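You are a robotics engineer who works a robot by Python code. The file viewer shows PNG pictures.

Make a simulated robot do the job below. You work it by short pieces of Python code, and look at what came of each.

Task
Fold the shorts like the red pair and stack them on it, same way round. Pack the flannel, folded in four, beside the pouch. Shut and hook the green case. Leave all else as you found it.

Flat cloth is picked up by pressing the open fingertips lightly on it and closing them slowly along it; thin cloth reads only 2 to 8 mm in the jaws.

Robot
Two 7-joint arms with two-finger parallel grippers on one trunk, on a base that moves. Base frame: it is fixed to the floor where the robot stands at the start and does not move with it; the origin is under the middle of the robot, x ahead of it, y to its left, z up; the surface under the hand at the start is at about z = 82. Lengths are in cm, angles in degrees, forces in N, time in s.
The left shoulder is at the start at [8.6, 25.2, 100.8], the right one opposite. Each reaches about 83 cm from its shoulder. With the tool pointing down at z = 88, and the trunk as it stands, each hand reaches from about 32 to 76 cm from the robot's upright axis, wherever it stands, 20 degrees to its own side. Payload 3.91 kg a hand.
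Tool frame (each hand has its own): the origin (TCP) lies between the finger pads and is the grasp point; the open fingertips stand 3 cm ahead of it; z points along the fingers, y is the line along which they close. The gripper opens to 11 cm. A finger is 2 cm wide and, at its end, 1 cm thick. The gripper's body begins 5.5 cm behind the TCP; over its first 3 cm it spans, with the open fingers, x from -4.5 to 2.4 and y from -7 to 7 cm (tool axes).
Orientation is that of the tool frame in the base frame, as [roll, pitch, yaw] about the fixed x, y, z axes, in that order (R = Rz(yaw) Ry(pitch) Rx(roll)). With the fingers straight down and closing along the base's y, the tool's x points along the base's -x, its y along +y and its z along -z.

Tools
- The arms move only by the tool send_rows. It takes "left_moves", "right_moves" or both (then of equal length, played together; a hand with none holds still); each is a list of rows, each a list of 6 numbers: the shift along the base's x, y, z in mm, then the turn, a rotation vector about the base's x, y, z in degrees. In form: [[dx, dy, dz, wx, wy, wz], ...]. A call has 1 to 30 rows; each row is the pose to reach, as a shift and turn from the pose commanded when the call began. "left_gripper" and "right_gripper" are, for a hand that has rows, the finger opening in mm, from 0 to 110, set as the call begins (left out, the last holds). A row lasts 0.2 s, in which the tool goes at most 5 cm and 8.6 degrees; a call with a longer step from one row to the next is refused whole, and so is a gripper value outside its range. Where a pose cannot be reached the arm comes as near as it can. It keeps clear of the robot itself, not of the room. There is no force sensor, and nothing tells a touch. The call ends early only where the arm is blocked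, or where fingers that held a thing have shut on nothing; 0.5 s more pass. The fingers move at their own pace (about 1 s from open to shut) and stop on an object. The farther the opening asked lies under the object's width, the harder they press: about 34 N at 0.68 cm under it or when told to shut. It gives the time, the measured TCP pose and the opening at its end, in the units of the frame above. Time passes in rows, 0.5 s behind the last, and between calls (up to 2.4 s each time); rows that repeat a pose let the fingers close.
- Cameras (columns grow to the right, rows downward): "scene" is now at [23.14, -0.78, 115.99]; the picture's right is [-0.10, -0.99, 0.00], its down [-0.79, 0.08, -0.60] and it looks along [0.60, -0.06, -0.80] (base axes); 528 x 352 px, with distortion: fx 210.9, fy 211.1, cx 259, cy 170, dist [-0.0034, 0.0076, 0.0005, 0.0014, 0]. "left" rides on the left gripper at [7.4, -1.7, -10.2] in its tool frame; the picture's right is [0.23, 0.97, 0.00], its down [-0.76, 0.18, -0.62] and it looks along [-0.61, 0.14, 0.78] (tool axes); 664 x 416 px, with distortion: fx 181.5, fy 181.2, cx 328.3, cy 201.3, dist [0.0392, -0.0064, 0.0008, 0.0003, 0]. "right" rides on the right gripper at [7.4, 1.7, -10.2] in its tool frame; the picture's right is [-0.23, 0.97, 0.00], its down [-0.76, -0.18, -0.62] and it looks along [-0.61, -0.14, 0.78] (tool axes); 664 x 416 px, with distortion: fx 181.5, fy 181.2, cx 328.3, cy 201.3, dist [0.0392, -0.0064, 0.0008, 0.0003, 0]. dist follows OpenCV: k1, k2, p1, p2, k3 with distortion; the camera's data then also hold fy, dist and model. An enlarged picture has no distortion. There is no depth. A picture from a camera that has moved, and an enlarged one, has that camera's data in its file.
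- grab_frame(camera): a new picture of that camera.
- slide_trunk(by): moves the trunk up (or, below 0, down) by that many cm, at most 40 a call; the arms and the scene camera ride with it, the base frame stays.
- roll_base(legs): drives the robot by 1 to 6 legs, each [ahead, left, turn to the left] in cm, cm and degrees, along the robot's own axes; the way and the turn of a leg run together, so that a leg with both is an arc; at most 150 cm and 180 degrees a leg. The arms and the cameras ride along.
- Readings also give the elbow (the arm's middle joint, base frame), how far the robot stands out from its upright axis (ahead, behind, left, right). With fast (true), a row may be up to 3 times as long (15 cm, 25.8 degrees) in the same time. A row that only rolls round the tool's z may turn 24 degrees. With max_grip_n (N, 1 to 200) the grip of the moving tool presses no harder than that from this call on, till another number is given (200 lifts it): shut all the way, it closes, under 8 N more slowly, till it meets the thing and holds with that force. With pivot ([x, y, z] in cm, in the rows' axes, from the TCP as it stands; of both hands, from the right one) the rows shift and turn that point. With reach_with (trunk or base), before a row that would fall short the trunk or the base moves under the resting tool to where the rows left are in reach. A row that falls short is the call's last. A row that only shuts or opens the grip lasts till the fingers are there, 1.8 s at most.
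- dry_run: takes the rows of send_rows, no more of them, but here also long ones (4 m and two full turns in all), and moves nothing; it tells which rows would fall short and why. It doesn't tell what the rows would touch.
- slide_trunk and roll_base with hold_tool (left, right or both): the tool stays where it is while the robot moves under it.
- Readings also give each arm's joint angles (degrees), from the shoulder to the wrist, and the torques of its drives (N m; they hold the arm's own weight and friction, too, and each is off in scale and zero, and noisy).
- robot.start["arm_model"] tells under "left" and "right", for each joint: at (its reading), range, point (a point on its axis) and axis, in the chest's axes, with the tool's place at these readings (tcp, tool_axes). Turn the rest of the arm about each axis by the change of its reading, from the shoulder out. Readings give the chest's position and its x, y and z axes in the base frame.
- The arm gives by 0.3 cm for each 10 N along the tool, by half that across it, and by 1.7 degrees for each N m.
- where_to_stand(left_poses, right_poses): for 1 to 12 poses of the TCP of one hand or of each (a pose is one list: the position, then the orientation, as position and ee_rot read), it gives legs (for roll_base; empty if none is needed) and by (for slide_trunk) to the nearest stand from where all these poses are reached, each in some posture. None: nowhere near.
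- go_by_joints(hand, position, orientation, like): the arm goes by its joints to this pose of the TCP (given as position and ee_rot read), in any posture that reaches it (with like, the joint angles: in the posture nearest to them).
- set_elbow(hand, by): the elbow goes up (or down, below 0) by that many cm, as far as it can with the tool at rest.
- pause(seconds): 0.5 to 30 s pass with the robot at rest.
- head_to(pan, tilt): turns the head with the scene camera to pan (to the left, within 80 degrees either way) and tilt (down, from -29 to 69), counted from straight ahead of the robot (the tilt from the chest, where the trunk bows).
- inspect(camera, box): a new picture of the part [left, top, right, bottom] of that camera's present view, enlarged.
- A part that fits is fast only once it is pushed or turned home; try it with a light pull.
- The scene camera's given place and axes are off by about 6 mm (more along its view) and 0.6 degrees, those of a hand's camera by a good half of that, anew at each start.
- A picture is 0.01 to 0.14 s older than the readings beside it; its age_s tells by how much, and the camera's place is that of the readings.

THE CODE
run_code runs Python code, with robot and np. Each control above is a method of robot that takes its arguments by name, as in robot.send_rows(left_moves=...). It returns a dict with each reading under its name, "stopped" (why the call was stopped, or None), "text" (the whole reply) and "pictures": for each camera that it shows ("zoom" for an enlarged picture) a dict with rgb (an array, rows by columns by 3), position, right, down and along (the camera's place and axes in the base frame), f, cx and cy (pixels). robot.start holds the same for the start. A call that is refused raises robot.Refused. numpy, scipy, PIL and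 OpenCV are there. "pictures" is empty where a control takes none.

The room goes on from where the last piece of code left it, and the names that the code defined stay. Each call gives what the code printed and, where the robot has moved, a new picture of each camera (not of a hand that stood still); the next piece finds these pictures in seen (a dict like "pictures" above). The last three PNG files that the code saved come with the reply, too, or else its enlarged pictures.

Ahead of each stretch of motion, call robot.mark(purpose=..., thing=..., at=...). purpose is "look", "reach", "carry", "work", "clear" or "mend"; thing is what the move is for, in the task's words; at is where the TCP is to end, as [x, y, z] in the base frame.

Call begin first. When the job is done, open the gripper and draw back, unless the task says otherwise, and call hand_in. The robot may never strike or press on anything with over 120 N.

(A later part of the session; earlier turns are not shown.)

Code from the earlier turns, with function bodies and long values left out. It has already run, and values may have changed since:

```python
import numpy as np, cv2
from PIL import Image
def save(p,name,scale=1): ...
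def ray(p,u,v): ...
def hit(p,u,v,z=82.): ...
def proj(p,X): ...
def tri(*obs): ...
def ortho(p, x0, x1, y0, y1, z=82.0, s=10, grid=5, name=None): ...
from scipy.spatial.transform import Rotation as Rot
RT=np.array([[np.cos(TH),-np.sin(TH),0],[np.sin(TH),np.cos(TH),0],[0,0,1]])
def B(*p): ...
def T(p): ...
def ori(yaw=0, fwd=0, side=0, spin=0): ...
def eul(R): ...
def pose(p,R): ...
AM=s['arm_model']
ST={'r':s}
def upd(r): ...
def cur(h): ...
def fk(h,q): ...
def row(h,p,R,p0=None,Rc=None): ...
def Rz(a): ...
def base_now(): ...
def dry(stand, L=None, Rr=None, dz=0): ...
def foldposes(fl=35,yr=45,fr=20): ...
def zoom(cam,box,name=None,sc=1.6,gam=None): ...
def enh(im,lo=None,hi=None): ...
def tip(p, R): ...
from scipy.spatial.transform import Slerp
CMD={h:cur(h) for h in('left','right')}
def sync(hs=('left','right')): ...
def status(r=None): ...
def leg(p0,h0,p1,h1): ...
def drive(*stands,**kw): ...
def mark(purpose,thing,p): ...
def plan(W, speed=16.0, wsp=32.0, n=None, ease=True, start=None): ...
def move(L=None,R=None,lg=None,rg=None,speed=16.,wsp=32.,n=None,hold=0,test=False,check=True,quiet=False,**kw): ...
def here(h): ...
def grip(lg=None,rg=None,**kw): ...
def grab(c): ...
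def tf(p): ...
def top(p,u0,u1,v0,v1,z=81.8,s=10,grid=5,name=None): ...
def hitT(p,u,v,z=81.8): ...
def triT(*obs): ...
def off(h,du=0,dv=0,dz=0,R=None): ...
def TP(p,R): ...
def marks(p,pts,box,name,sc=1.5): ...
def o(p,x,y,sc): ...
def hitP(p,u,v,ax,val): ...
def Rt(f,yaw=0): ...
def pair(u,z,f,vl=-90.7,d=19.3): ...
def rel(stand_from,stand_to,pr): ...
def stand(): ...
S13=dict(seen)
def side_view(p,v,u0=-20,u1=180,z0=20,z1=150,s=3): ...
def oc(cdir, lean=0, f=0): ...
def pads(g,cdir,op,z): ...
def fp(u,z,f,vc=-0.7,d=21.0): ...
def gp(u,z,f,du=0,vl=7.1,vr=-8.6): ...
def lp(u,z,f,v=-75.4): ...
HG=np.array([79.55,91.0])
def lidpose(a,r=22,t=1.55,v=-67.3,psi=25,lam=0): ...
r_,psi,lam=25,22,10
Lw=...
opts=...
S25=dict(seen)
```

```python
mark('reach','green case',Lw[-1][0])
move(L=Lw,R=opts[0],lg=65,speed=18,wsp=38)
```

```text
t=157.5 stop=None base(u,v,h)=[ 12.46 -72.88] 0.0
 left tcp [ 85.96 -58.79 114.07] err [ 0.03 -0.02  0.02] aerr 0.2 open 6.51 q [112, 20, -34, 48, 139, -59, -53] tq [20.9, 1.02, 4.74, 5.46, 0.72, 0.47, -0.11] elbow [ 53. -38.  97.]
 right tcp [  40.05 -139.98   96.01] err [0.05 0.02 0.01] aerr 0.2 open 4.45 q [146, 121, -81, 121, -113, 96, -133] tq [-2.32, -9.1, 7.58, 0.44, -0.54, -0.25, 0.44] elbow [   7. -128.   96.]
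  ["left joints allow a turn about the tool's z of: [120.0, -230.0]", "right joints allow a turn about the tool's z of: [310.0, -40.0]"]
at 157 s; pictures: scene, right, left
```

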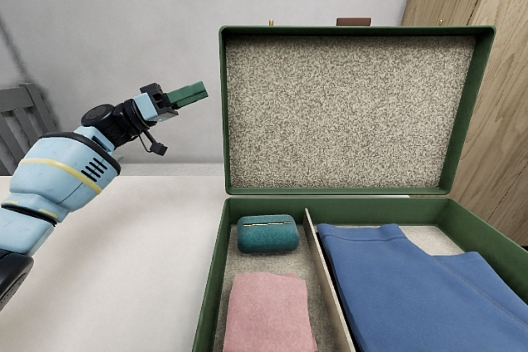

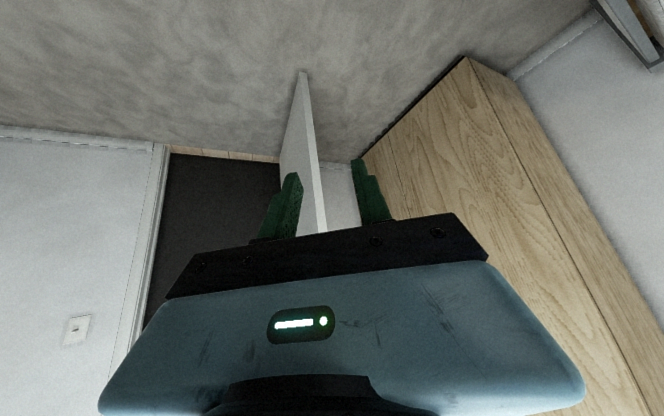

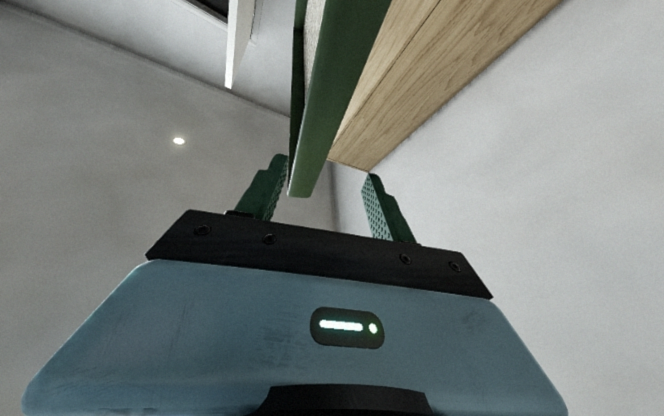

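```python
S26=dict(seen)
z=zoom('left',[240,0,420,230],'a.png',1.6)
for px,py in((288,195),(311,196),(303,110),(346,110),(325,5),(388,5)):
    P=hitP(S26['left'],px,py,1,-65.7); d=P[[0,2]]-HG; a=np.radians(103)
    print(P,'r %.1f t %.2f'%(d@[-np.cos(a),np.sin(a)],d@[np.sin(a),np.cos(a)]))
print(triT((S26['left'],288,195),(S26['scene'],220,27)))
z2=zoom('scene',[150,10,290,200],'b.png',1.6)
```

```text
[ 87.02 -65.7  126.57] r 36.3 t -0.72
[ 90.16 -65.7  125.62] r 36.1 t 2.55
[ 83.96 -65.7  113.39] r 22.8 t -0.74
[ 87.04 -65.7  111.87] r 22.0 t 2.60
[ 82.81 -65.7  107.55] r 16.9 t -0.55
[ 85.69 -65.7  106.04] r 16.0 t 2.60
(array([ 86.88, -65.46, 125.98]), [0.1, 0.1])
at 157 s; pictures: a.png, b.png
```

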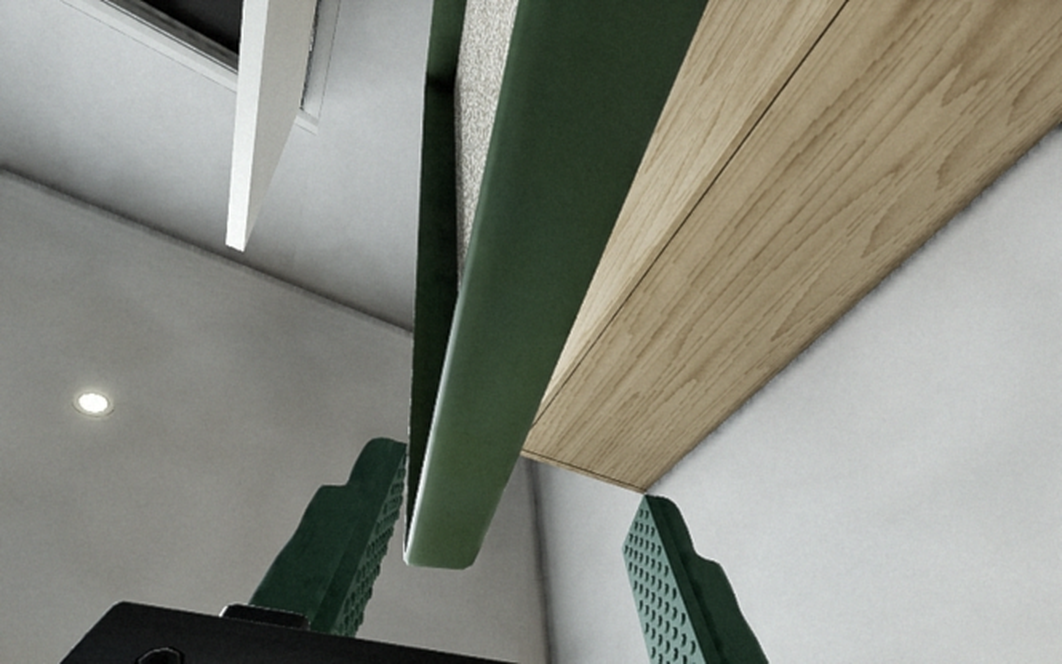

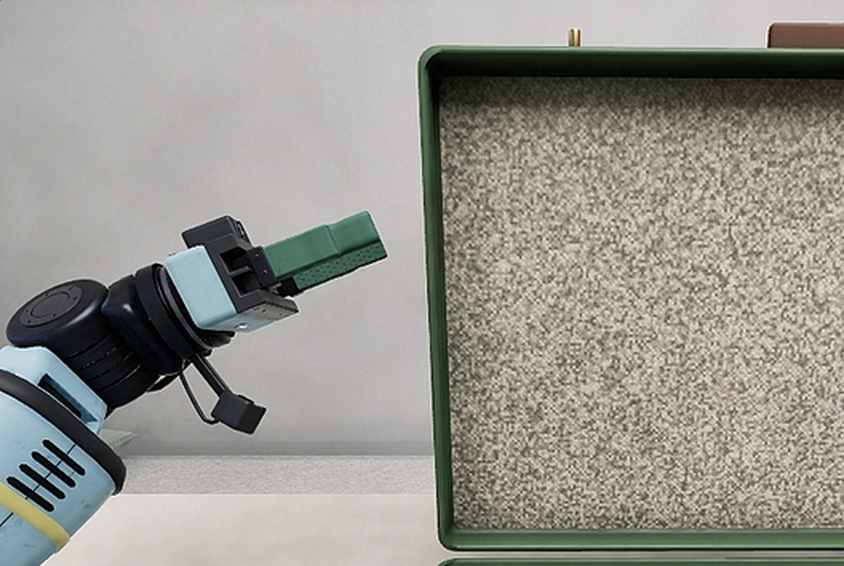

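```python
def lid(a,v=-67.7,t=1.6): return lidpose(a,25,t,v,22,-6+16*a/101.6)
mark('reach','green case',lid(101.6)[0])
move(L=[lid(101.6,v=-63),lid(101.6)],lg=52,speed=7)
mark('work','green case',lid(50)[0])
move(L=[lid(a) for a in(100,94,86,78,70,60,50)],lg=42,speed=[3,6,10,10,10,10,10],wsp=25)
```

```text
t=159.0 stop=None base(u,v,h)=[ 12.45 -72.88] 0.0
 left tcp [ 85.37 -64.96 114.26] err [-0.04 -0.    0.07] aerr 0.3 open 5.23 q [110, 15, -34, 52, 136, -52, -53] tq [21.13, 0.76, 5.27, 5.38, 0.67, 0.44, -0.14] elbow [ 53. -41.  96.]
 right tcp [  40.   -140.01   96.01] err [ 0.   -0.01  0.01] aerr 0.2 open 4.45 q [146, 121, -81, 121, -113, 96, -133] tq [-2.01, -8.36, 7.69, 0.71, -0.5, -0.38, 0.36] elbow [   7. -128.   96.]
  ["left joints allow a turn about the tool's z of: [120.0, -230.0]"]
t=162.4 stop=stopped in row 12 (left hand): the arm was blocked; the commanded pose is now the measured one base(u,v,h)=[ 12.45 -72.88] 0.0
 left tcp [ 70.99 -64.78 114.27] err [0. 0. 0.] aerr 0.0 open 4.25 q [98, 23, -29, 83, 142, -56, -81] tq [18.48, 1.0, 6.77, 3.36, 0.56, 0.96, -0.08] elbow [ 50. -36.  90.]
 right tcp [  40.   -140.03   96.05] err [ 0.   -0.03  0.05] aerr 0.2 open 4.45 q [146, 120, -81, 121, -113, 96, -133] tq [-2.31, -8.2, 7.18, 0.94, -0.57, -0.37, 0.44] elbow [   7. -128.   96.]
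  ["left joints allow a turn about the tool's z of: [100.0, -260.0]", 'stopped in row 12 (left hand): the arm was blocked; the commanded pose is now the measured one']
at 162 s; pictures: scene, left
```

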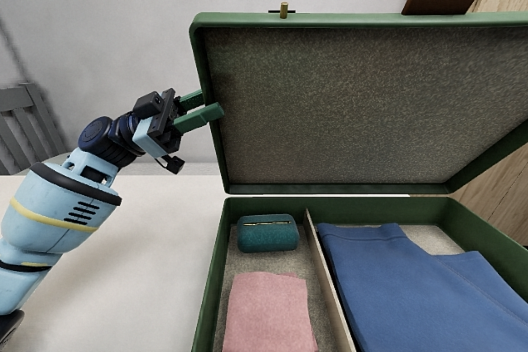

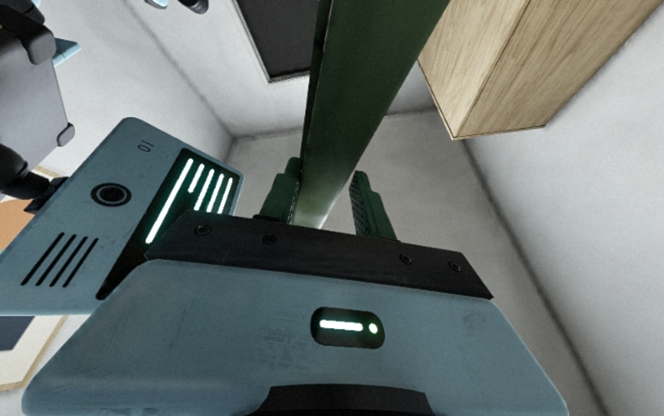

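```python
mark('mend','green case',here('left')[0])
r=upd(robot.set_elbow(hand='left',by=18)); status(r)
```

```text
t=163.3 stop=None base(u,v,h)=[ 12.45 -72.88] 0.0
 left tcp [ 70.95 -64.8  114.28] err [-0.03 -0.03  0.01] aerr 0.1 open 4.21 q [105, 31, -45, 83, 161, -50, -93] tq [18.81, 1.37, 7.92, 2.76, 0.61, 0.59, -0.16] elbow [ 49. -32.  93.]
 right tcp [  39.98 -140.02   96.03] err [-0.02 -0.02  0.03] aerr 0.2 open 4.45 q [146, 121, -81, 121, -113, 96, -133] tq [-1.17, -9.03, 7.18, 0.79, -0.47, -0.26, 0.39] elbow [   7. -128.   96.]
  ['left hand out of reach, approached as far as the arm can: row 1']
at 163 s; pictures: scene
```

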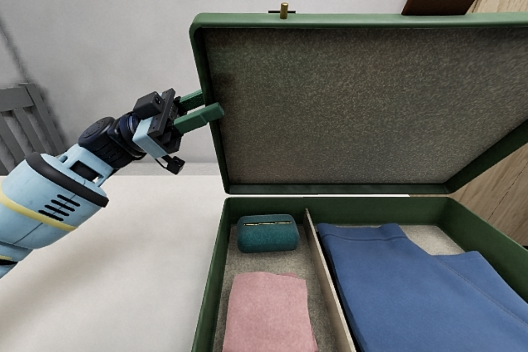

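```python
def chest():
    r=ST['r']; return np.array(r['chest axes']).T,np.array(r['chest position'])
def fkw(h,q,dz=0):
    C,P=chest(); p,R,pts=fk(h,q); P=P+[0,0,dz]
    return RT.T@(C@p+P),C@R,[RT.T@(C@x+P) for x in pts]
def ikstep(h,q,p,R,dz=0,it=25):
    q=np.array(q,float); lim=np.array(AM[h]['range'])
    for _ in range(it):
        p0,R0_,_p=fkw(h,q,dz); e=np.r_[p-p0,20*Rot.from_matrix(R@R0_.T).as_rotvec()]
        if np.linalg.norm(e)<.02: break
        J=np.zeros((6,7))
        for i in range(7):
            d=np.zeros(7);d[i]=.1; p1,R1,_p=fkw(h,q+d,dz); J[:,i]=np.r_[p1-p0,20*Rot.from_matrix(R1@R0_.T).as_rotvec()]/.1
        dq=np.linalg.solve(J.T@J+1e-4*np.eye(7),J.T@e)
        at=((q+dq>lim[:,1]-3)&(dq>0))|((q+dq<lim[:,0]+3)&(dq<0))
        if at.any(): J[:,at]=0; dq=np.linalg.solve(J.T@J+1e-4*np.eye(7),J.T@e)
        q=q+np.clip(dq,-8,8)
    return q,np.linalg.norm(e)
def sim(h,q,W,dz=0):
    out=[]
    for p,R in W:
        q,e=ikstep(h,q,p,R,dz); pts=fkw(h,q,dz)[2]; out.append((np.round(q),round(e,1),np.round(pts[3]),np.round(pts[5])))
    return out
q0=[110,15,-34,52,136,-52,-53]
print('check',sim('left',q0,[lid(a) for a in range(100,64,-5)])[-1])
qn=ST['r']['left_joint angles']
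d=here('left')[0]+3*(RT.T@here('left')[1][:,2]); print('tip',d,np.degrees(np.arctan2(d[2]-HG[1],HG[0]-d[0]))-3.7)
for dz in(0,12):
  for psi1,lam1 in((22,-6),(0,-15),(-10,-20),(20,-25)):
    W=[lidpose(a,25,1.6,-67.7,22+(psi1-22)*min(1,(67-a)/25),4+(lam1-4)*min(1,(67-a)/40)) for a in np.linspace(67,3,17)]
    o_=sim('left',qn,W,dz); print(dz,psi1,lam1,'elbow z',[int(x[2][2]) for x in o_[::2]],'err',max(x[1] for x in o_),'q end',o_[-1][0],'wrist',o_[-1][3])
```

```text
check (array([ 95.,  20., -25.,  84., 136., -59., -79.]), np.float64(0.0), array([ 50., -38.,  88.]), array([ 72., -47., 106.]))
tip [ 70.74844627 -67.5581758  115.37039605] 66.44242935260185
0 22 -6 elbow z [93, 92, 91, 90, 89, 88, 87, 86, 84] err 0.0 q end [  81.   40.  -41.  108.  137.  -69. -149.] wrist [ 63. -47.  96.]
0 0 -15 elbow z [93, 94, 95, 97, 96, 96, 94, 93, 92] err 0.0 q end [  91.   57.  -54.  127.  123.  -41. -129.] wrist [ 55. -46. 100.]
0 -10 -20 elbow z [93, 95, 98, 100, 100, 100, 99, 97, 96] err 0.0 q end [ 105.   62.  -67.  134.  106.  -33. -106.] wrist [ 51. -47. 102.]
0 20 -25 elbow z [93, 93, 93, 93, 94, 94, 93, 92, 90] err 0.0 q end [  96.   43.  -49.  112.  127.  -72. -137.] wrist [ 62. -49. 103.]
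12 22 -6 elbow z [99, 98, 97, 96, 96, 95, 94, 93, 92] err 0.0 q end [  70.   38.  -44.  101.  132.  -72. -165.] wrist [ 63. -47.  96.]
12 0 -15 elbow z [99, 100, 101, 102, 102, 102, 101, 99, 98] err 0.0 q end [  74.   54.  -55.  121.  120.  -40. -147.] wrist [ 55. -46. 100.]
12 -10 -20 elbow z [99, 101, 103, 106, 106, 106, 105, 104, 102] err 0.0 q end [  86.   60.  -69.  130.  101.  -26. -123.] wrist [ 51. -47. 102.]
12 20 -25 elbow z [99, 99, 99, 99, 100, 100, 99, 98, 97] err 0.0 q end [  82.   43.  -53.  109.  120.  -69. -151.] wrist [ 62. -49. 103.]
at 163 s; pictures: none, as the robot has not moved
```

```python
def lid2(a,v=None):
    k=min(1,(66.5-a)/25); k2=min(1,(66.5-a)/40)
    return lidpose(a,25,1.6,(-67.6-.4*k2) if v is None else v,22-32*k,4.4-24.4*k2)
mark('work','green case',lid2(30)[0])
move(L=[lid2(a) for a in(62,56,50,44,37,30)],lg=46,speed=9,wsp=30)
r=upd(robot.head_to(pan=0,tilt=42))
```

```text
t=165.9 stop=None base(u,v,h)=[ 12.45 -72.88] 0.0
 left tcp [ 58.67 -65.14 105.86] err [-0.06  0.01 -0.07] aerr 0.1 open 4.68 q [110, 48, -50, 115, 122, -56, -85] tq [15.45, 1.15, 9.34, -0.26, 0.44, 1.49, -0.11] elbow [ 45. -25.  97.]
 right tcp [  40.   -140.01   96.05] err [ 0.   -0.01  0.05] aerr 0.2 open 4.45 q [146, 120, -80, 120, -113, 96, -133] tq [-1.46, -8.88, 6.96, 1.07, -0.49, -0.32, 0.39] elbow [   7. -128.   96.]
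  ["left joints allow a turn about the tool's z of: [90.0, -290.0]"]
at 167 s; pictures: scene, left
```

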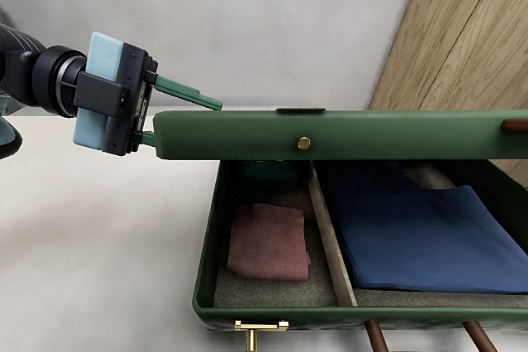

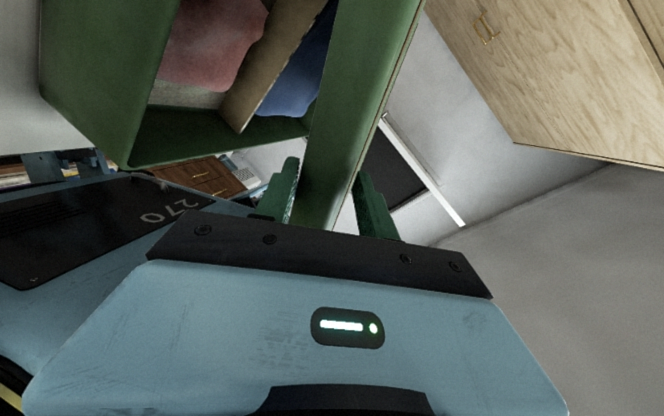

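```python
r=upd(robot.set_elbow(hand='left',by=7)); status(r)
mark('work','green case',lid2(4.2)[0])
move(L=[lid2(a) for a in(24,17,10,4.2)],speed=[8,8,8,4],wsp=25)
zoom('left',[200,60,440,240],'a.png',1.5); zoom('scene',[120,170,330,330],'b.png',1.8);
```

```text
t=168.2 stop=None base(u,v,h)=[ 12.45 -72.88] 0.0
 left tcp [ 58.7  -65.19 105.85] err [-0.03 -0.03 -0.08] aerr 0.1 open 4.68 q [129, 54, -75, 115, 138, -45, -97] tq [14.43, 0.04, 10.32, -1.9, 0.53, 1.48, -0.16] elbow [ 43. -23. 104.]
 right tcp [  40.01 -140.01   96.06] err [ 0.01 -0.01  0.06] aerr 0.2 open 4.45 q [146, 120, -81, 121, -113, 96, -133] tq [-2.39, -8.11, 6.96, 1.3, -0.57, -0.39, 0.46] elbow [   7. -128.   96.]
t=170.5 stop=None base(u,v,h)=[ 12.45 -72.88] 0.0
 left tcp [ 54.33 -65.19  95.43] err [ 0.    0.04 -0.06] aerr 0.2 open 4.68 q [121, 63, -84, 134, 113, -25, -109] tq [12.33, 0.66, 9.34, -0.39, 0.28, 1.61, -0.25] elbow [ 39. -20. 101.]
 right tcp [  40.01 -140.     96.05] err [ 0.01 -0.    0.05] aerr 0.2 open 4.45 q [146, 120, -81, 121, -113, 96, -133] tq [-1.89, -8.11, 7.4, 0.85, -0.52, -0.35, 0.38] elbow [   7. -128.   96.]
  ["left joints allow a turn about the tool's z of: [70.0, -320.0]"]
at 171 s; pictures: scene, left, a.png, b.png
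```

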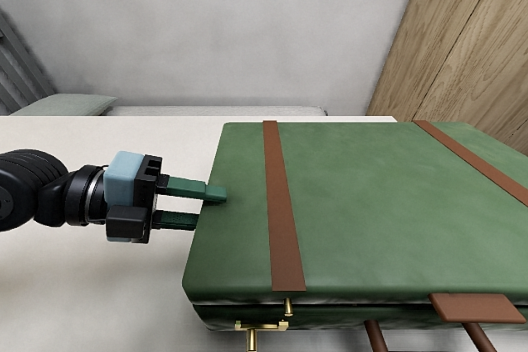

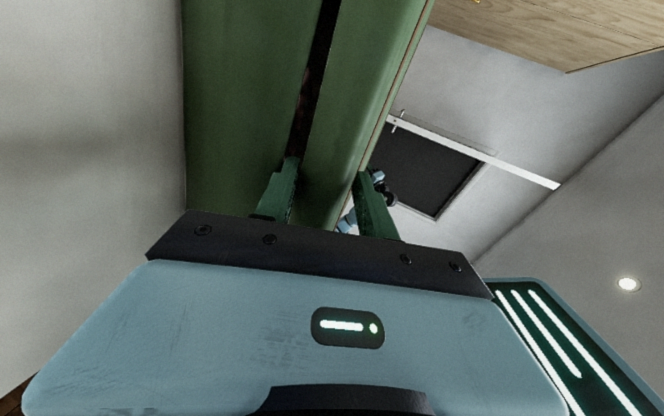

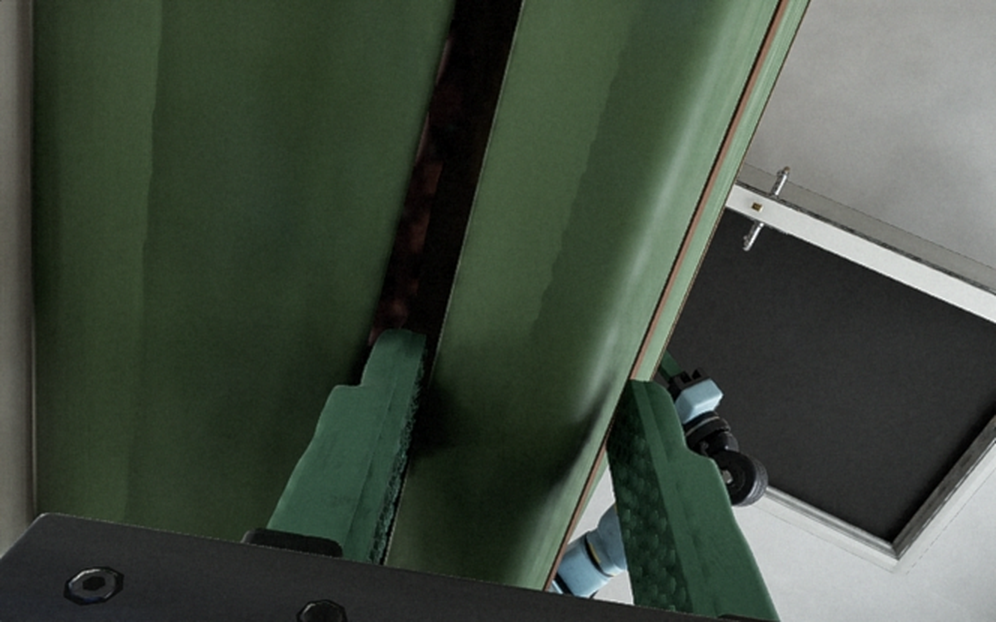

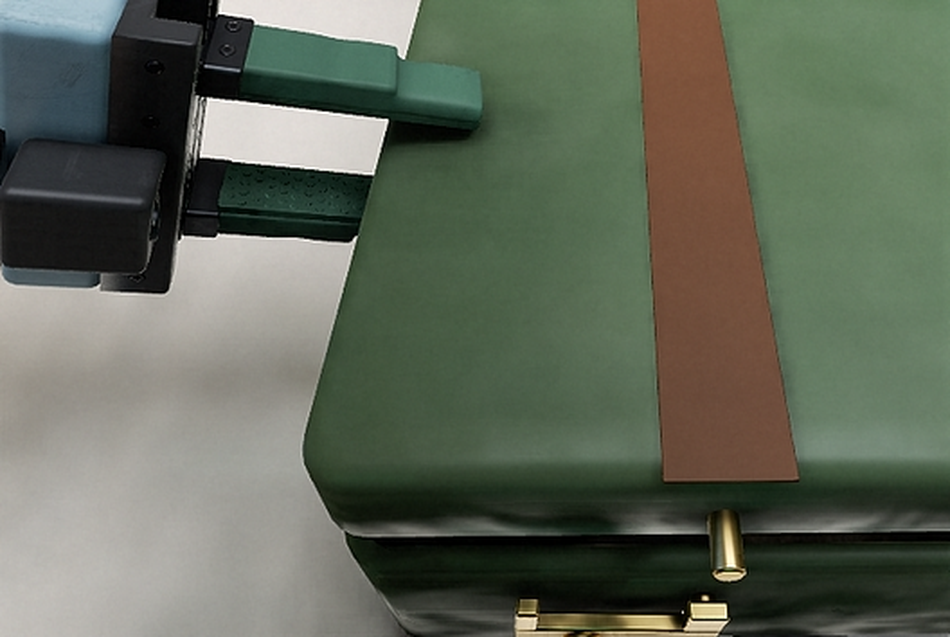

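```python
p,R=lid2(3.6); zt=RT.T@R[:,2]
mark('clear','green case',p-9*zt)
move(L=[(p,R),(p-1.2*zt+[0,0,-.2],R),(p-2.6*zt+[0,0,-.3],R),(p-5*zt+[0,0,.5],R)],speed=[2,2,2.5,6])
zoom('scene',[150,240,400,352],'b.png',2);
```

```text
t=172.9 stop=None base(u,v,h)=[ 12.45 -72.88] 0.0
 left tcp [ 53.51 -60.58  97.46] err [-0.06  0.02 -0.02] aerr 0.3 open 4.64 q [118, 71, -76, 134, 125, -32, -120] tq [9.48, 0.59, 7.96, -0.24, 0.33, 0.73, -0.22] elbow [ 34. -17. 100.]
 right tcp [  40.   -140.01   96.04] err [ 0.   -0.01  0.04] aerr 0.2 open 4.45 q [146, 120, -81, 121, -113, 96, -133] tq [-2.12, -8.58, 7.25, 0.61, -0.58, -0.3, 0.38] elbow [   7. -128.   96.]
  ["left joints allow a turn about the tool's z of: [60.0, -320.0]"]
at 173 s; pictures: scene, left, b.png
```

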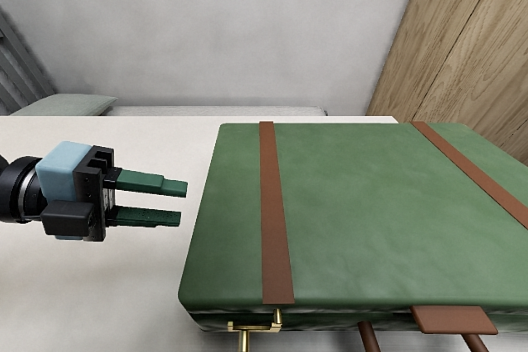

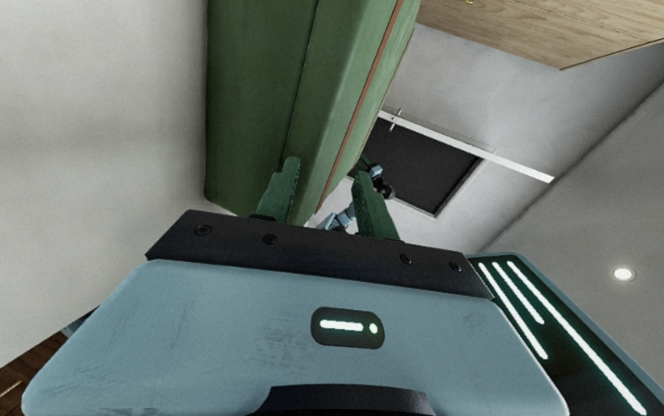

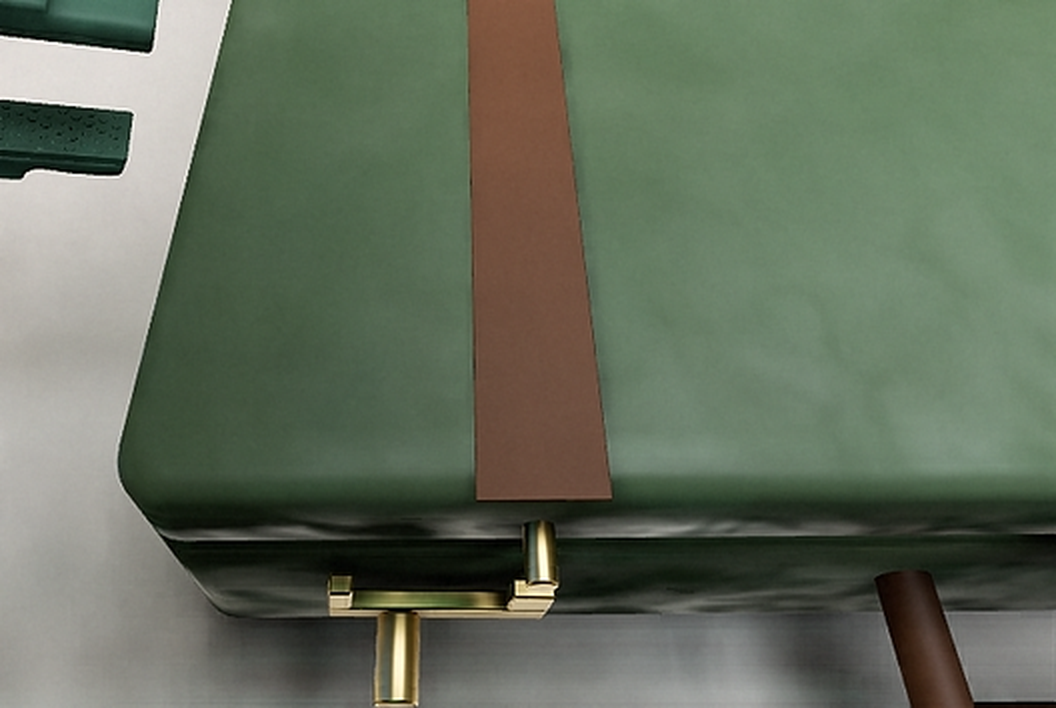

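```python
SB=(-15,-91.5,0)
def hookpose(sg,th,vp,zp=87.7,ku=3.7,kd=1.1,u=42.2,gap=0,op=5.5,phi=None,f=60):
    # sg=+1 left hook, -1 right hook; th: the hook's turn; the outer finger's pad touches the knob
    t=np.radians(th); k=np.array([0,sg*(ku*np.cos(t)+kd*np.sin(t)),ku*np.sin(t)-kd*np.cos(t)])+[u,vp,zp]
    if phi is None: phi=58-38*th/90
    R=ori(fwd=f,side=-sg*phi); n=np.array([0,-sg*np.cos(np.radians(phi)),np.sin(np.radians(phi))])
    return TP(k+n*(op/2-.55-gap),R)
for f in(45,60):
    Lw=[((28,-72,97),ori(spin=-120,side=-55,fwd=10)),((32,-70,94),ori(spin=-60,side=-55,fwd=35)),hookpose(1,0,-74.3,u=37,gap=.7,f=f)]+[hookpose(1,th,-74.3,f=f) for th in(0,30,60,90)]
    Rw=[((24,-140,96),ori(yaw=-35,fwd=35)),((32,-122,93),ori(fwd=45,side=25)),hookpose(-1,0,-109.3,u=37,gap=.7,f=f)]+[hookpose(-1,th,-109.3,f=f) for th in(0,30,60,90)]
    print(f,dry(SB,L=Lw,Rr=Rw)[:700])
print(np.round(RT.T@CMD['left'][1],2))
```

```text
45 every row is in reach
60 every row is in reach
[[ 0.98  0.12  0.14]
 [ 0.17 -0.34 -0.93]
 [-0.06  0.93 -0.35]]
at 173 s; pictures: scene
```

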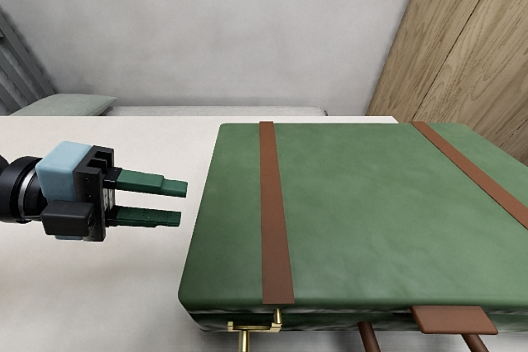

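```python
mark('reach','green case',(26,-79,97.5))
drive((-5,-70.5,0),(-15,-91.5,0))
r=upd(robot.head_to(pan=0,tilt=38))
```

```text
t=176.5 stop=None base(u,v,h)=[-14.37 -91.27] -0.7
 left tcp [ 26.61 -79.03  97.46] err [0. 0. 0.] aerr 0.0 open 4.64 q [118, 71, -76, 134, 125, -32, -120] tq [9.68, 1.1, 7.93, -0.05, 0.34, 0.79, -0.2] elbow [  8. -36. 100.]
 right tcp [  12.6  -158.32   96.09] err [0. 0. 0.] aerr 0.0 open 4.45 q [146, 120, -81, 121, -113, 96, -133] tq [-1.7, -9.11, 6.9, 0.89, -0.66, -0.18, 0.45] elbow [ -20. -146.   96.]
at 178 s; pictures: scene, right, left
```

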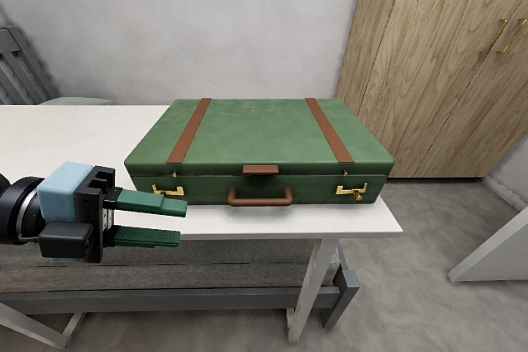

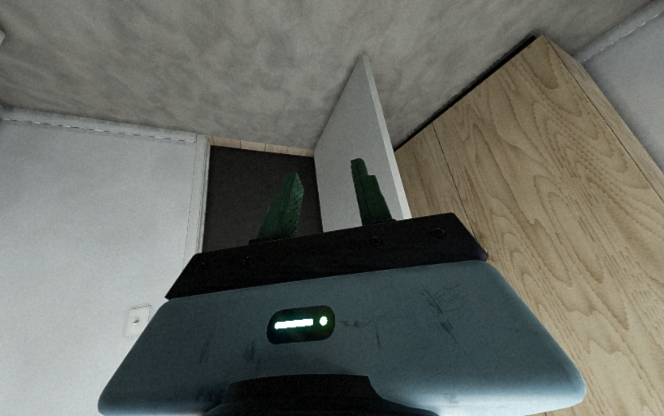

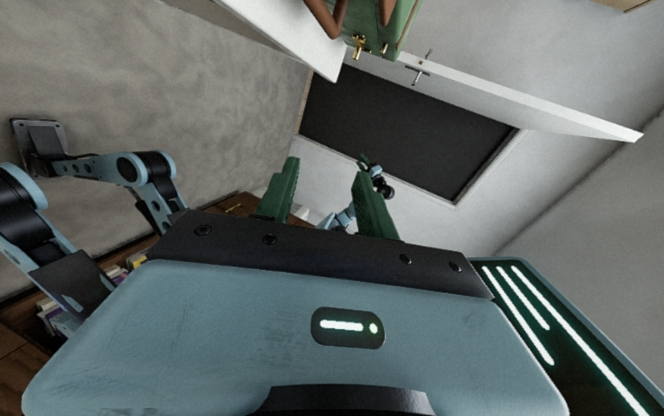

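```python
S27=dict(seen)
HL=zoom('scene',[140,160,200,205],'a.png',1.8); HR=zoom('scene',[322,160,382,205],'b.png',1.8); HS=zoom('left',[320,10,420,75],'c.png',1.5)
def front(p,u,v0,v1,z0=82,z1=97,s=40):
    p=tf(p); vs=v1-(np.arange(int((v1-v0)*s))+.5)/s; zs=z1-(np.arange(int((z1-z0)*s))+.5)/s
    ZZ,VV=np.meshgrid(zs,vs,indexing='ij'); P=np.stack([np.full(VV.size,u),VV.ravel(),ZZ.ravel()],1)
    uv=proj(p,P).astype(np.float32); im=cv2.remap(p['rgb'],uv[:,0].reshape(VV.shape),uv[:,1].reshape(VV.shape),cv2.INTER_CUBIC); ov=im.copy()
    for v in range(int(np.ceil(v0)),int(v1)+1):
        c=int((v1-v)*s); cv2.line(ov,(c,0),(c,im.shape[0]),(0,255,255),1)
    for z in range(int(z0),int(z1)+1):
        c=int((z1-z)*s); cv2.line(ov,(0,c),(im.shape[1],c),(0,255,255),1)
    im=cv2.addWeighted(im,.8,ov,.2,0)
    for v in range(int(np.ceil(v0)),int(v1)+1,2): cv2.putText(im,str(v),(int((v1-v)*s),12),0,.4,(255,0,0))
    for z in range(int(z0),int(z1)+1): cv2.putText(im,str(z),(0,int((z1-z)*s)),0,.4,(255,0,0))
    return im
Image.fromarray(np.hstack([front(HL,42.9,-79,-64),front(HR,42.9,-120,-105)])).save('a.png')
```

```text
at 178 s; pictures: b.png, c.png, a.png
```

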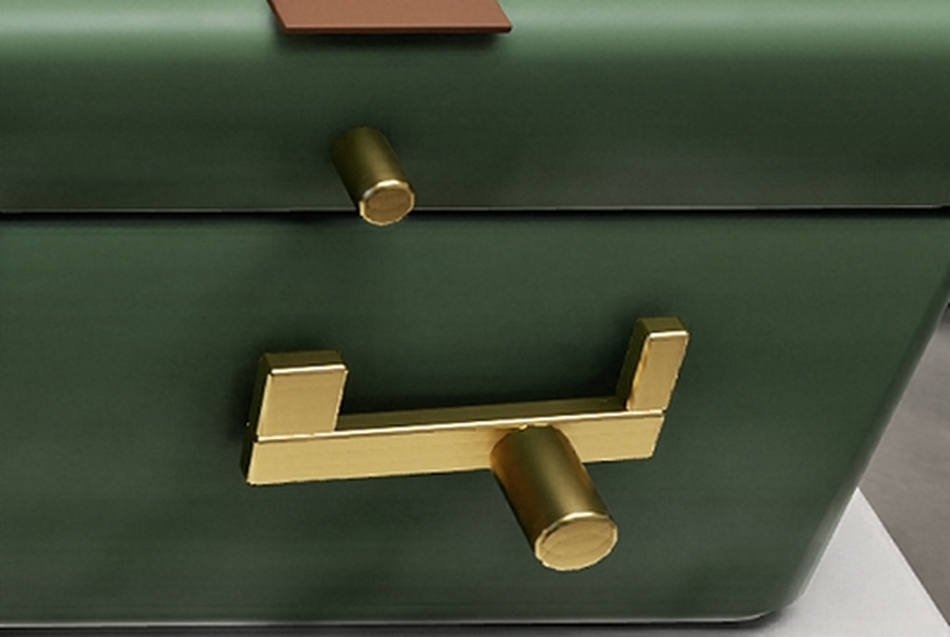

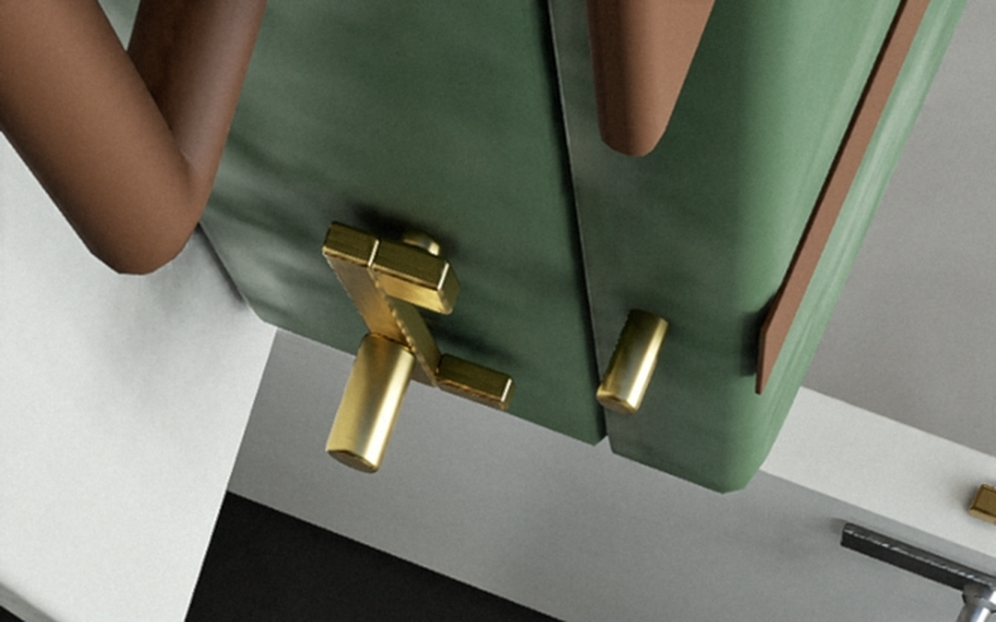

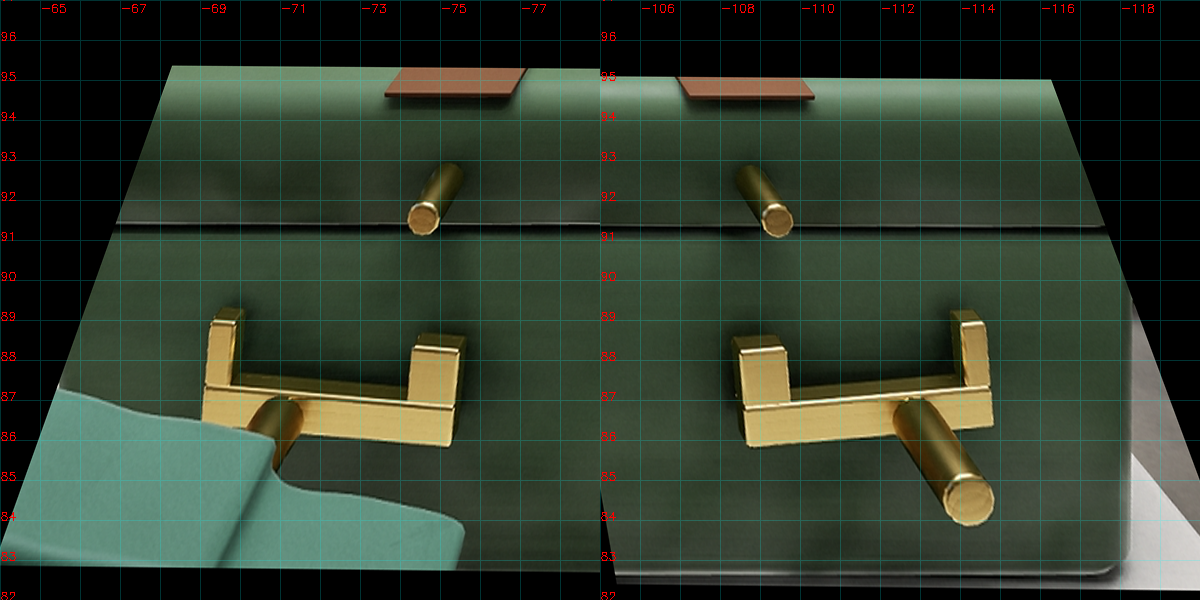

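```python
FL=Rot.from_euler('z',180,degrees=True).as_matrix()
def hk(sg,th,vp,zp=87.7,**kw):
    p,R=hookpose(sg,th,vp,zp,ku=3.85,kd=1.5,**kw)
    return (p,R@FL) if sg>0 else (p,R)
VL,VR=-74.9,-109.1
Lp=hk(1,5,VL,u=37.5,gap=.8); Rp=hk(-1,5,VR,u=37.5,gap=.8)
Lm=Rot.from_matrix([CMD['left'][1],Lp[1]]); 
Lw=[((30,-73,93.5),Slerp([0,1],Lm)(.6).as_matrix()),Lp]
Rw=[((26,-128,94),ori(yaw=-25,fwd=48,side=25)),Rp]
mark('reach','green case',Rp[0])
move(L=Lw,R=Rw,lg=55,rg=55,speed=[22,13],wsp=38)
```

```text
Traceback (most recent call last):
  File "code105", line 12, in <module>
    move(L=Lw,R=Rw,lg=55,rg=55,speed=[22,13],wsp=38)
    ~~~~^^^^^^^^^^^^^^^^^^^^^^^^^^^^^^^^^^^^^^^^^^^^
  File "code12", line 61, in move
    if 'every row is in reach' not in t: raise RuntimeError('%d rows: %s'%(N,t))
                                         ^^^^^^^^^^^^^^^^^^^^^^^^^^^^^^^^^^^^^^^
RuntimeError: 16 rows: left hand would fall short: row 8, 9, 10, 11, 12, 13, 14, 15, 16 (row 8: joint 4 at its end (1 is at the shoulder); short by 0.9 cm and 5.0 degrees; another posture of the arm reaches the last pose; with reach_with the robot looks for a place from which the rows are in reach)
right hand would fall short: row 5, 6, 7, 8, 9, 10, 11, 12, 13, 14, 15, 16 (row 5: joint 4 at its end (1 is at the shoulder); short by 1.6 cm and 2.0 degrees; another posture of the arm reaches the last pose; with reach_with the robot looks for a place from which the rows are in reach)
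at 178 s; pictures: scene
```

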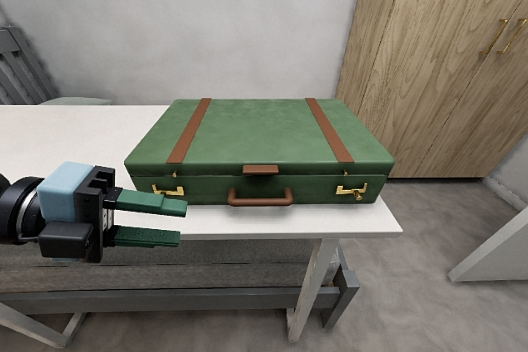

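```python
for F in(50,45,40):
    Lp=hk(1,5,VL,u=37.8,gap=.8,f=F); Rp=hk(-1,5,VR,u=37.8,gap=.8,f=F)
    Lm=Rot.from_matrix([CMD['left'][1],Lp[1]])
    Lw=[((32.5,-74,94),Slerp([0,1],Lm)(.55).as_matrix()),Lp]
    Rw=[((31,-134,95),ori(yaw=-25,fwd=38,side=20)),Rp]
    print(F,end=' '); move(L=Lw+[hk(1,th,VL,u=41.8,f=F) for th in(5,35,65,95)],R=Rw+[hk(-1,th,VR,u=41.8,f=F) for th in(5,35,65,95)],test=True)
```

```text
50 26 rows: every row is in reach
45 26 rows: every row is in reach
40 26 rows: every row is in reach
at 178 s; pictures: scene
```

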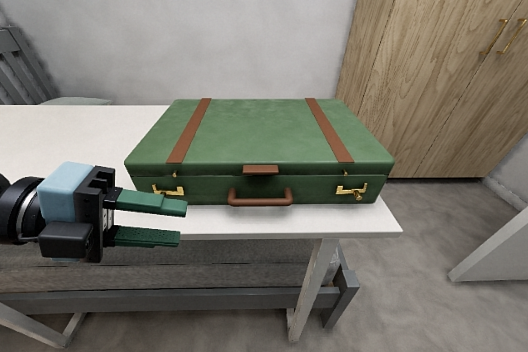

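```python
F=50
Lp=hk(1,5,VL,u=37.8,gap=.8,f=F); Rp=hk(-1,5,VR,u=37.8,gap=.8,f=F)
Lm=Rot.from_matrix([CMD['left'][1],Lp[1]])
Lw=[((32.5,-74,94),Slerp([0,1],Lm)(.55).as_matrix()),Lp]
Rw=[((31,-134,95),ori(yaw=-25,fwd=38,side=20)),Rp]
mark('reach','green case',Rp[0])
move(L=Lw,R=Rw,lg=55,rg=55,speed=[20,14],wsp=38)
```

```text
t=181.4 stop=None base(u,v,h)=[-14.39 -91.3 ] -0.7
 left tcp [ 35.43 -70.17  88.82] err [-0.07 -0.05  0.04] aerr 0.3 open 5.54 q [103, 77, -80, 139, 23, -31, -56] tq [9.02, 4.2, 7.63, 1.91, -0.42, 0.53, -0.19] elbow [  4. -34.  98.]
 right tcp [  35.43 -113.96   88.8 ] err [-0.07 -0.08  0.02] aerr 0.2 open 5.54 q [121, 78, -98, 137, -156, 27, -53] tq [7.67, -2.44, 7.14, 1.29, -0.63, -0.41, 0.44] elbow [   3. -149.  100.]
  ["left joints allow a turn about the tool's z of: [150.0, -320.0]", "right joints allow a turn about the tool's z of: [320.0, -120.0]"]
at 181 s; pictures: scene, right, left
```

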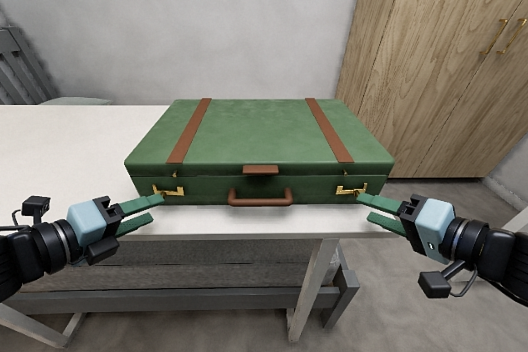

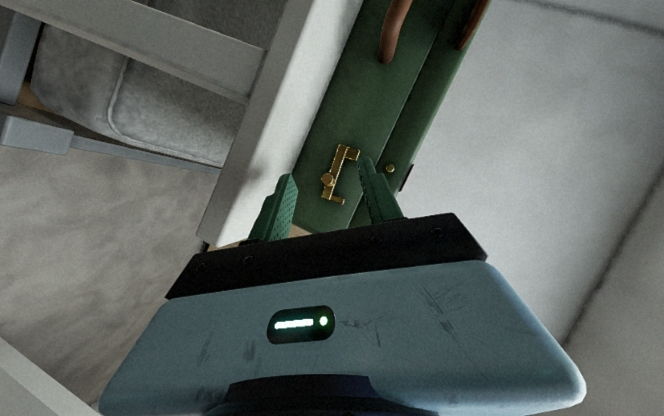

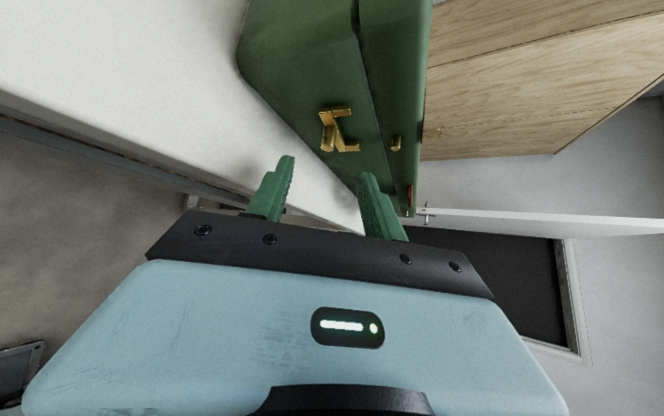

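```python
S28=dict(seen)
def fingers(h,op=5.54):
    p,R=cur(h); p=RT.T@p; Rr=RT.T@R
    return [p+Rr@np.array([x,sy*op/2,3]) for x in(-1,1) for sy in(-1,1)]
def model(sg,vp):
    t=np.radians(5); kv=vp+sg*(3.85*np.cos(t)+1.5*np.sin(t)); kz=87.7+3.85*np.sin(t)-1.5*np.cos(t)
    return [(42.9,kv,kz),(40.3,kv,kz),(42.9,vp,87.7),(41.9,vp,92.1)]
zl=marks('left',model(1,VL)+fingers('left'),[260,85,420,200],'a.png',1.6)
zr=marks('right',model(-1,VR)+fingers('right'),[260,120,420,225],'b.png',1.6)
zs=zoom('scene',[130,160,200,215],'c.png',1.6)
```

```text
at 181 s; pictures: a.png, b.png, c.png
```

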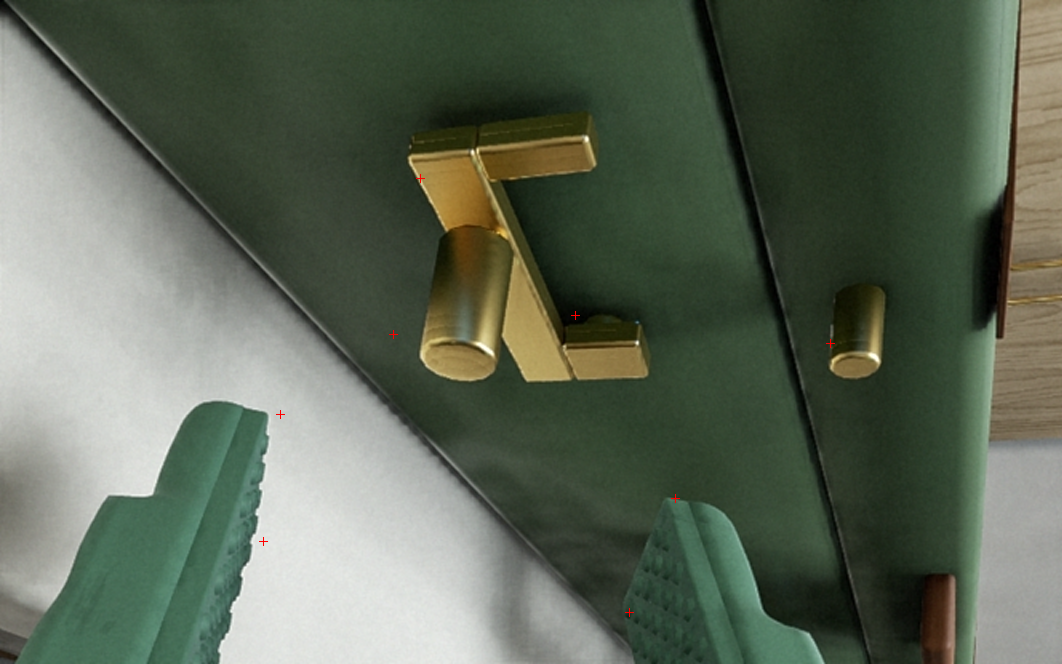

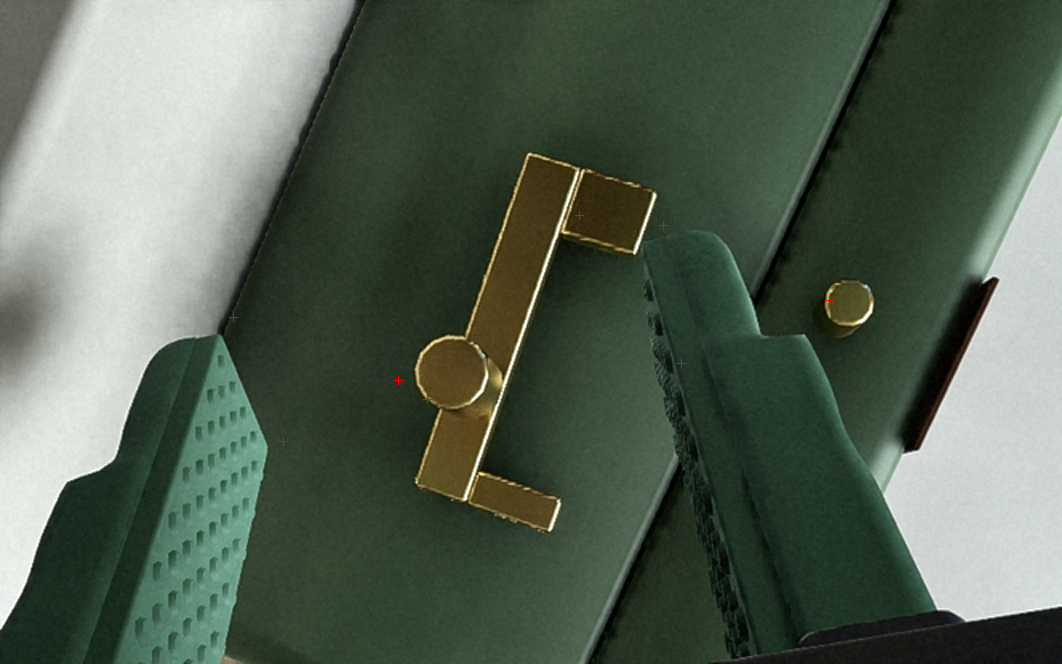

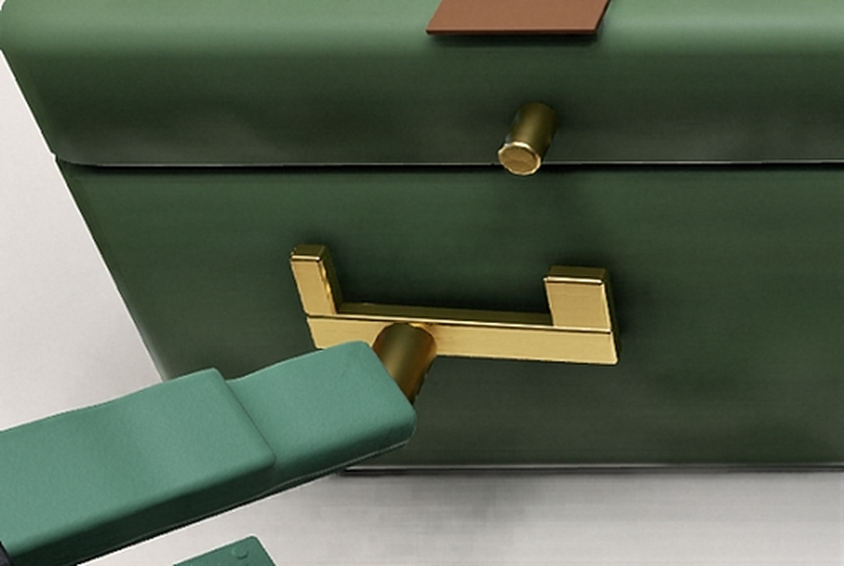

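```python
print('L pin',triT(o(zs,520,158,1.6),o(zl,856,364,1.6)),'stub',triT(o(zs,580,305,1.6),o(zl,607,360,1.6)),'tip',triT(o(zs,310,260,1.6),o(zl,590,152,1.6)))
print('R pin',triT(o(HR,386,201,1.8),o(zr,849,302,1.6)),'knob',triT(o(HR,575,541,1.8),o(zr,452,372,1.6)),'stub',triT(o(HR,303,400,1.8),o(zr,609,211,1.6)))
print('R side',triT(o(HS,353,461,1.5),o(zr,452,372,1.6)),triT(o(HS,616,403,1.5),o(zr,849,302,1.6)))
for nm,z_,dx,dy,pts in(('L',zl,8,0,dict(knob=(458,358,40.4),stub=(607,360,42.9),pin=(856,364,41.9))),('R',zr,16,-8,dict(knob=(452,372,40.4),stub=(609,211,42.9),pin=(849,302,41.9)))):
    for k,(x,y,u) in pts.items(): print(nm,k,hitP(*o(z_,x+dx,y+dy,1.6),0,u),hitP(*o(z_,x+dx,y+dy,1.6),0,u+.4))
```

```text
L pin (array([ 41.69, -75.21,  92.5 ]), [0.03, 0.03]) stub (array([ 42.15, -75.24,  88.28]), [0.0, 0.0]) tip (array([ 42.15, -70.15,  89.55]), [0.0, 0.0])
R pin (array([  41.94, -108.95,   92.35]), [0.08, 0.08]) knob (array([  40.39, -112.54,   87.18]), [0.1, 0.1]) stub (array([  42.38, -108.91,   88.17]), [0.08, 0.08])
R side (array([  39.88, -112.66,   87.43]), [0.08, 0.08]) (array([  41.45, -109.15,   92.5 ]), [0.14, 0.14])
L knob [ 40.4  -71.91  87.27] [ 40.8  -72.56  86.92]
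L stub [ 42.9  -76.53  87.97] [ 43.3  -77.2   87.73]
L pin [ 41.9  -75.64  92.55] [ 42.3  -76.35  92.48]
R knob [  40.4  -112.4    87.43] [  40.8  -112.37   87.36]
R stub [  42.9  -108.61   88.36] [  43.3  -108.51   88.31]
R pin [  41.9  -108.81   92.57] [  42.3  -108.71   92.61]
at 181 s; pictures: none, as the robot has not moved
```

```python
VL,VR,ZP=-75.3,-108.85,88.25
def hk(sg,th,u=41.1,gap=0,op=9.5,dl=.7):
    phi=58-38*th/90
    p,R=hookpose(sg,th,VL if sg>0 else VR,ZP,ku=3.6,kd=1.2,u=u,gap=gap,op=op,phi=phi,f=50)
    p=p+dl*np.array([0,-sg*np.sin(np.radians(phi)),-np.cos(np.radians(phi))])
    return (p,R@FL) if sg>0 else (p,R)
mark('reach','green case',hk(-1,5,gap=.5)[0])
move(L=[hk(1,5,u=38.5,gap=.7),hk(1,5,gap=.5)],R=[hk(-1,5,u=38.5,gap=.7),hk(-1,5,gap=.5)],lg=95,rg=95,speed=[5,4])
zoom('left',[230,85,420,220],'a.png',1.5);zoom('right',[220,110,420,240],'b.png',1.5);
```

```text
t=183.5 stop=None base(u,v,h)=[-14.39 -91.3 ] -0.7
 left tcp [ 38.75 -72.74  91.14] err [-0.05 -0.08  0.02] aerr 0.2 open 9.52 q [111, 69, -81, 134, 31, -36, -59] tq [10.91, 2.02, 8.41, 1.49, -0.63, 0.53, -0.16] elbow [  8. -36.  98.]
 right tcp [  38.73 -111.46   91.1 ] err [-0.07  0.02 -0.02] aerr 0.2 open 9.52 q [126, 71, -98, 133, -150, 30, -54] tq [9.43, -2.81, 8.38, 1.29, -0.69, -0.25, 0.46] elbow [   7. -147.  101.]
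  ["left joints allow a turn about the tool's z of: [160.0, -320.0]", "right joints allow a turn about the tool's z of: [320.0, -130.0]"]
at 183 s; pictures: scene, right, left, a.png, b.png
```

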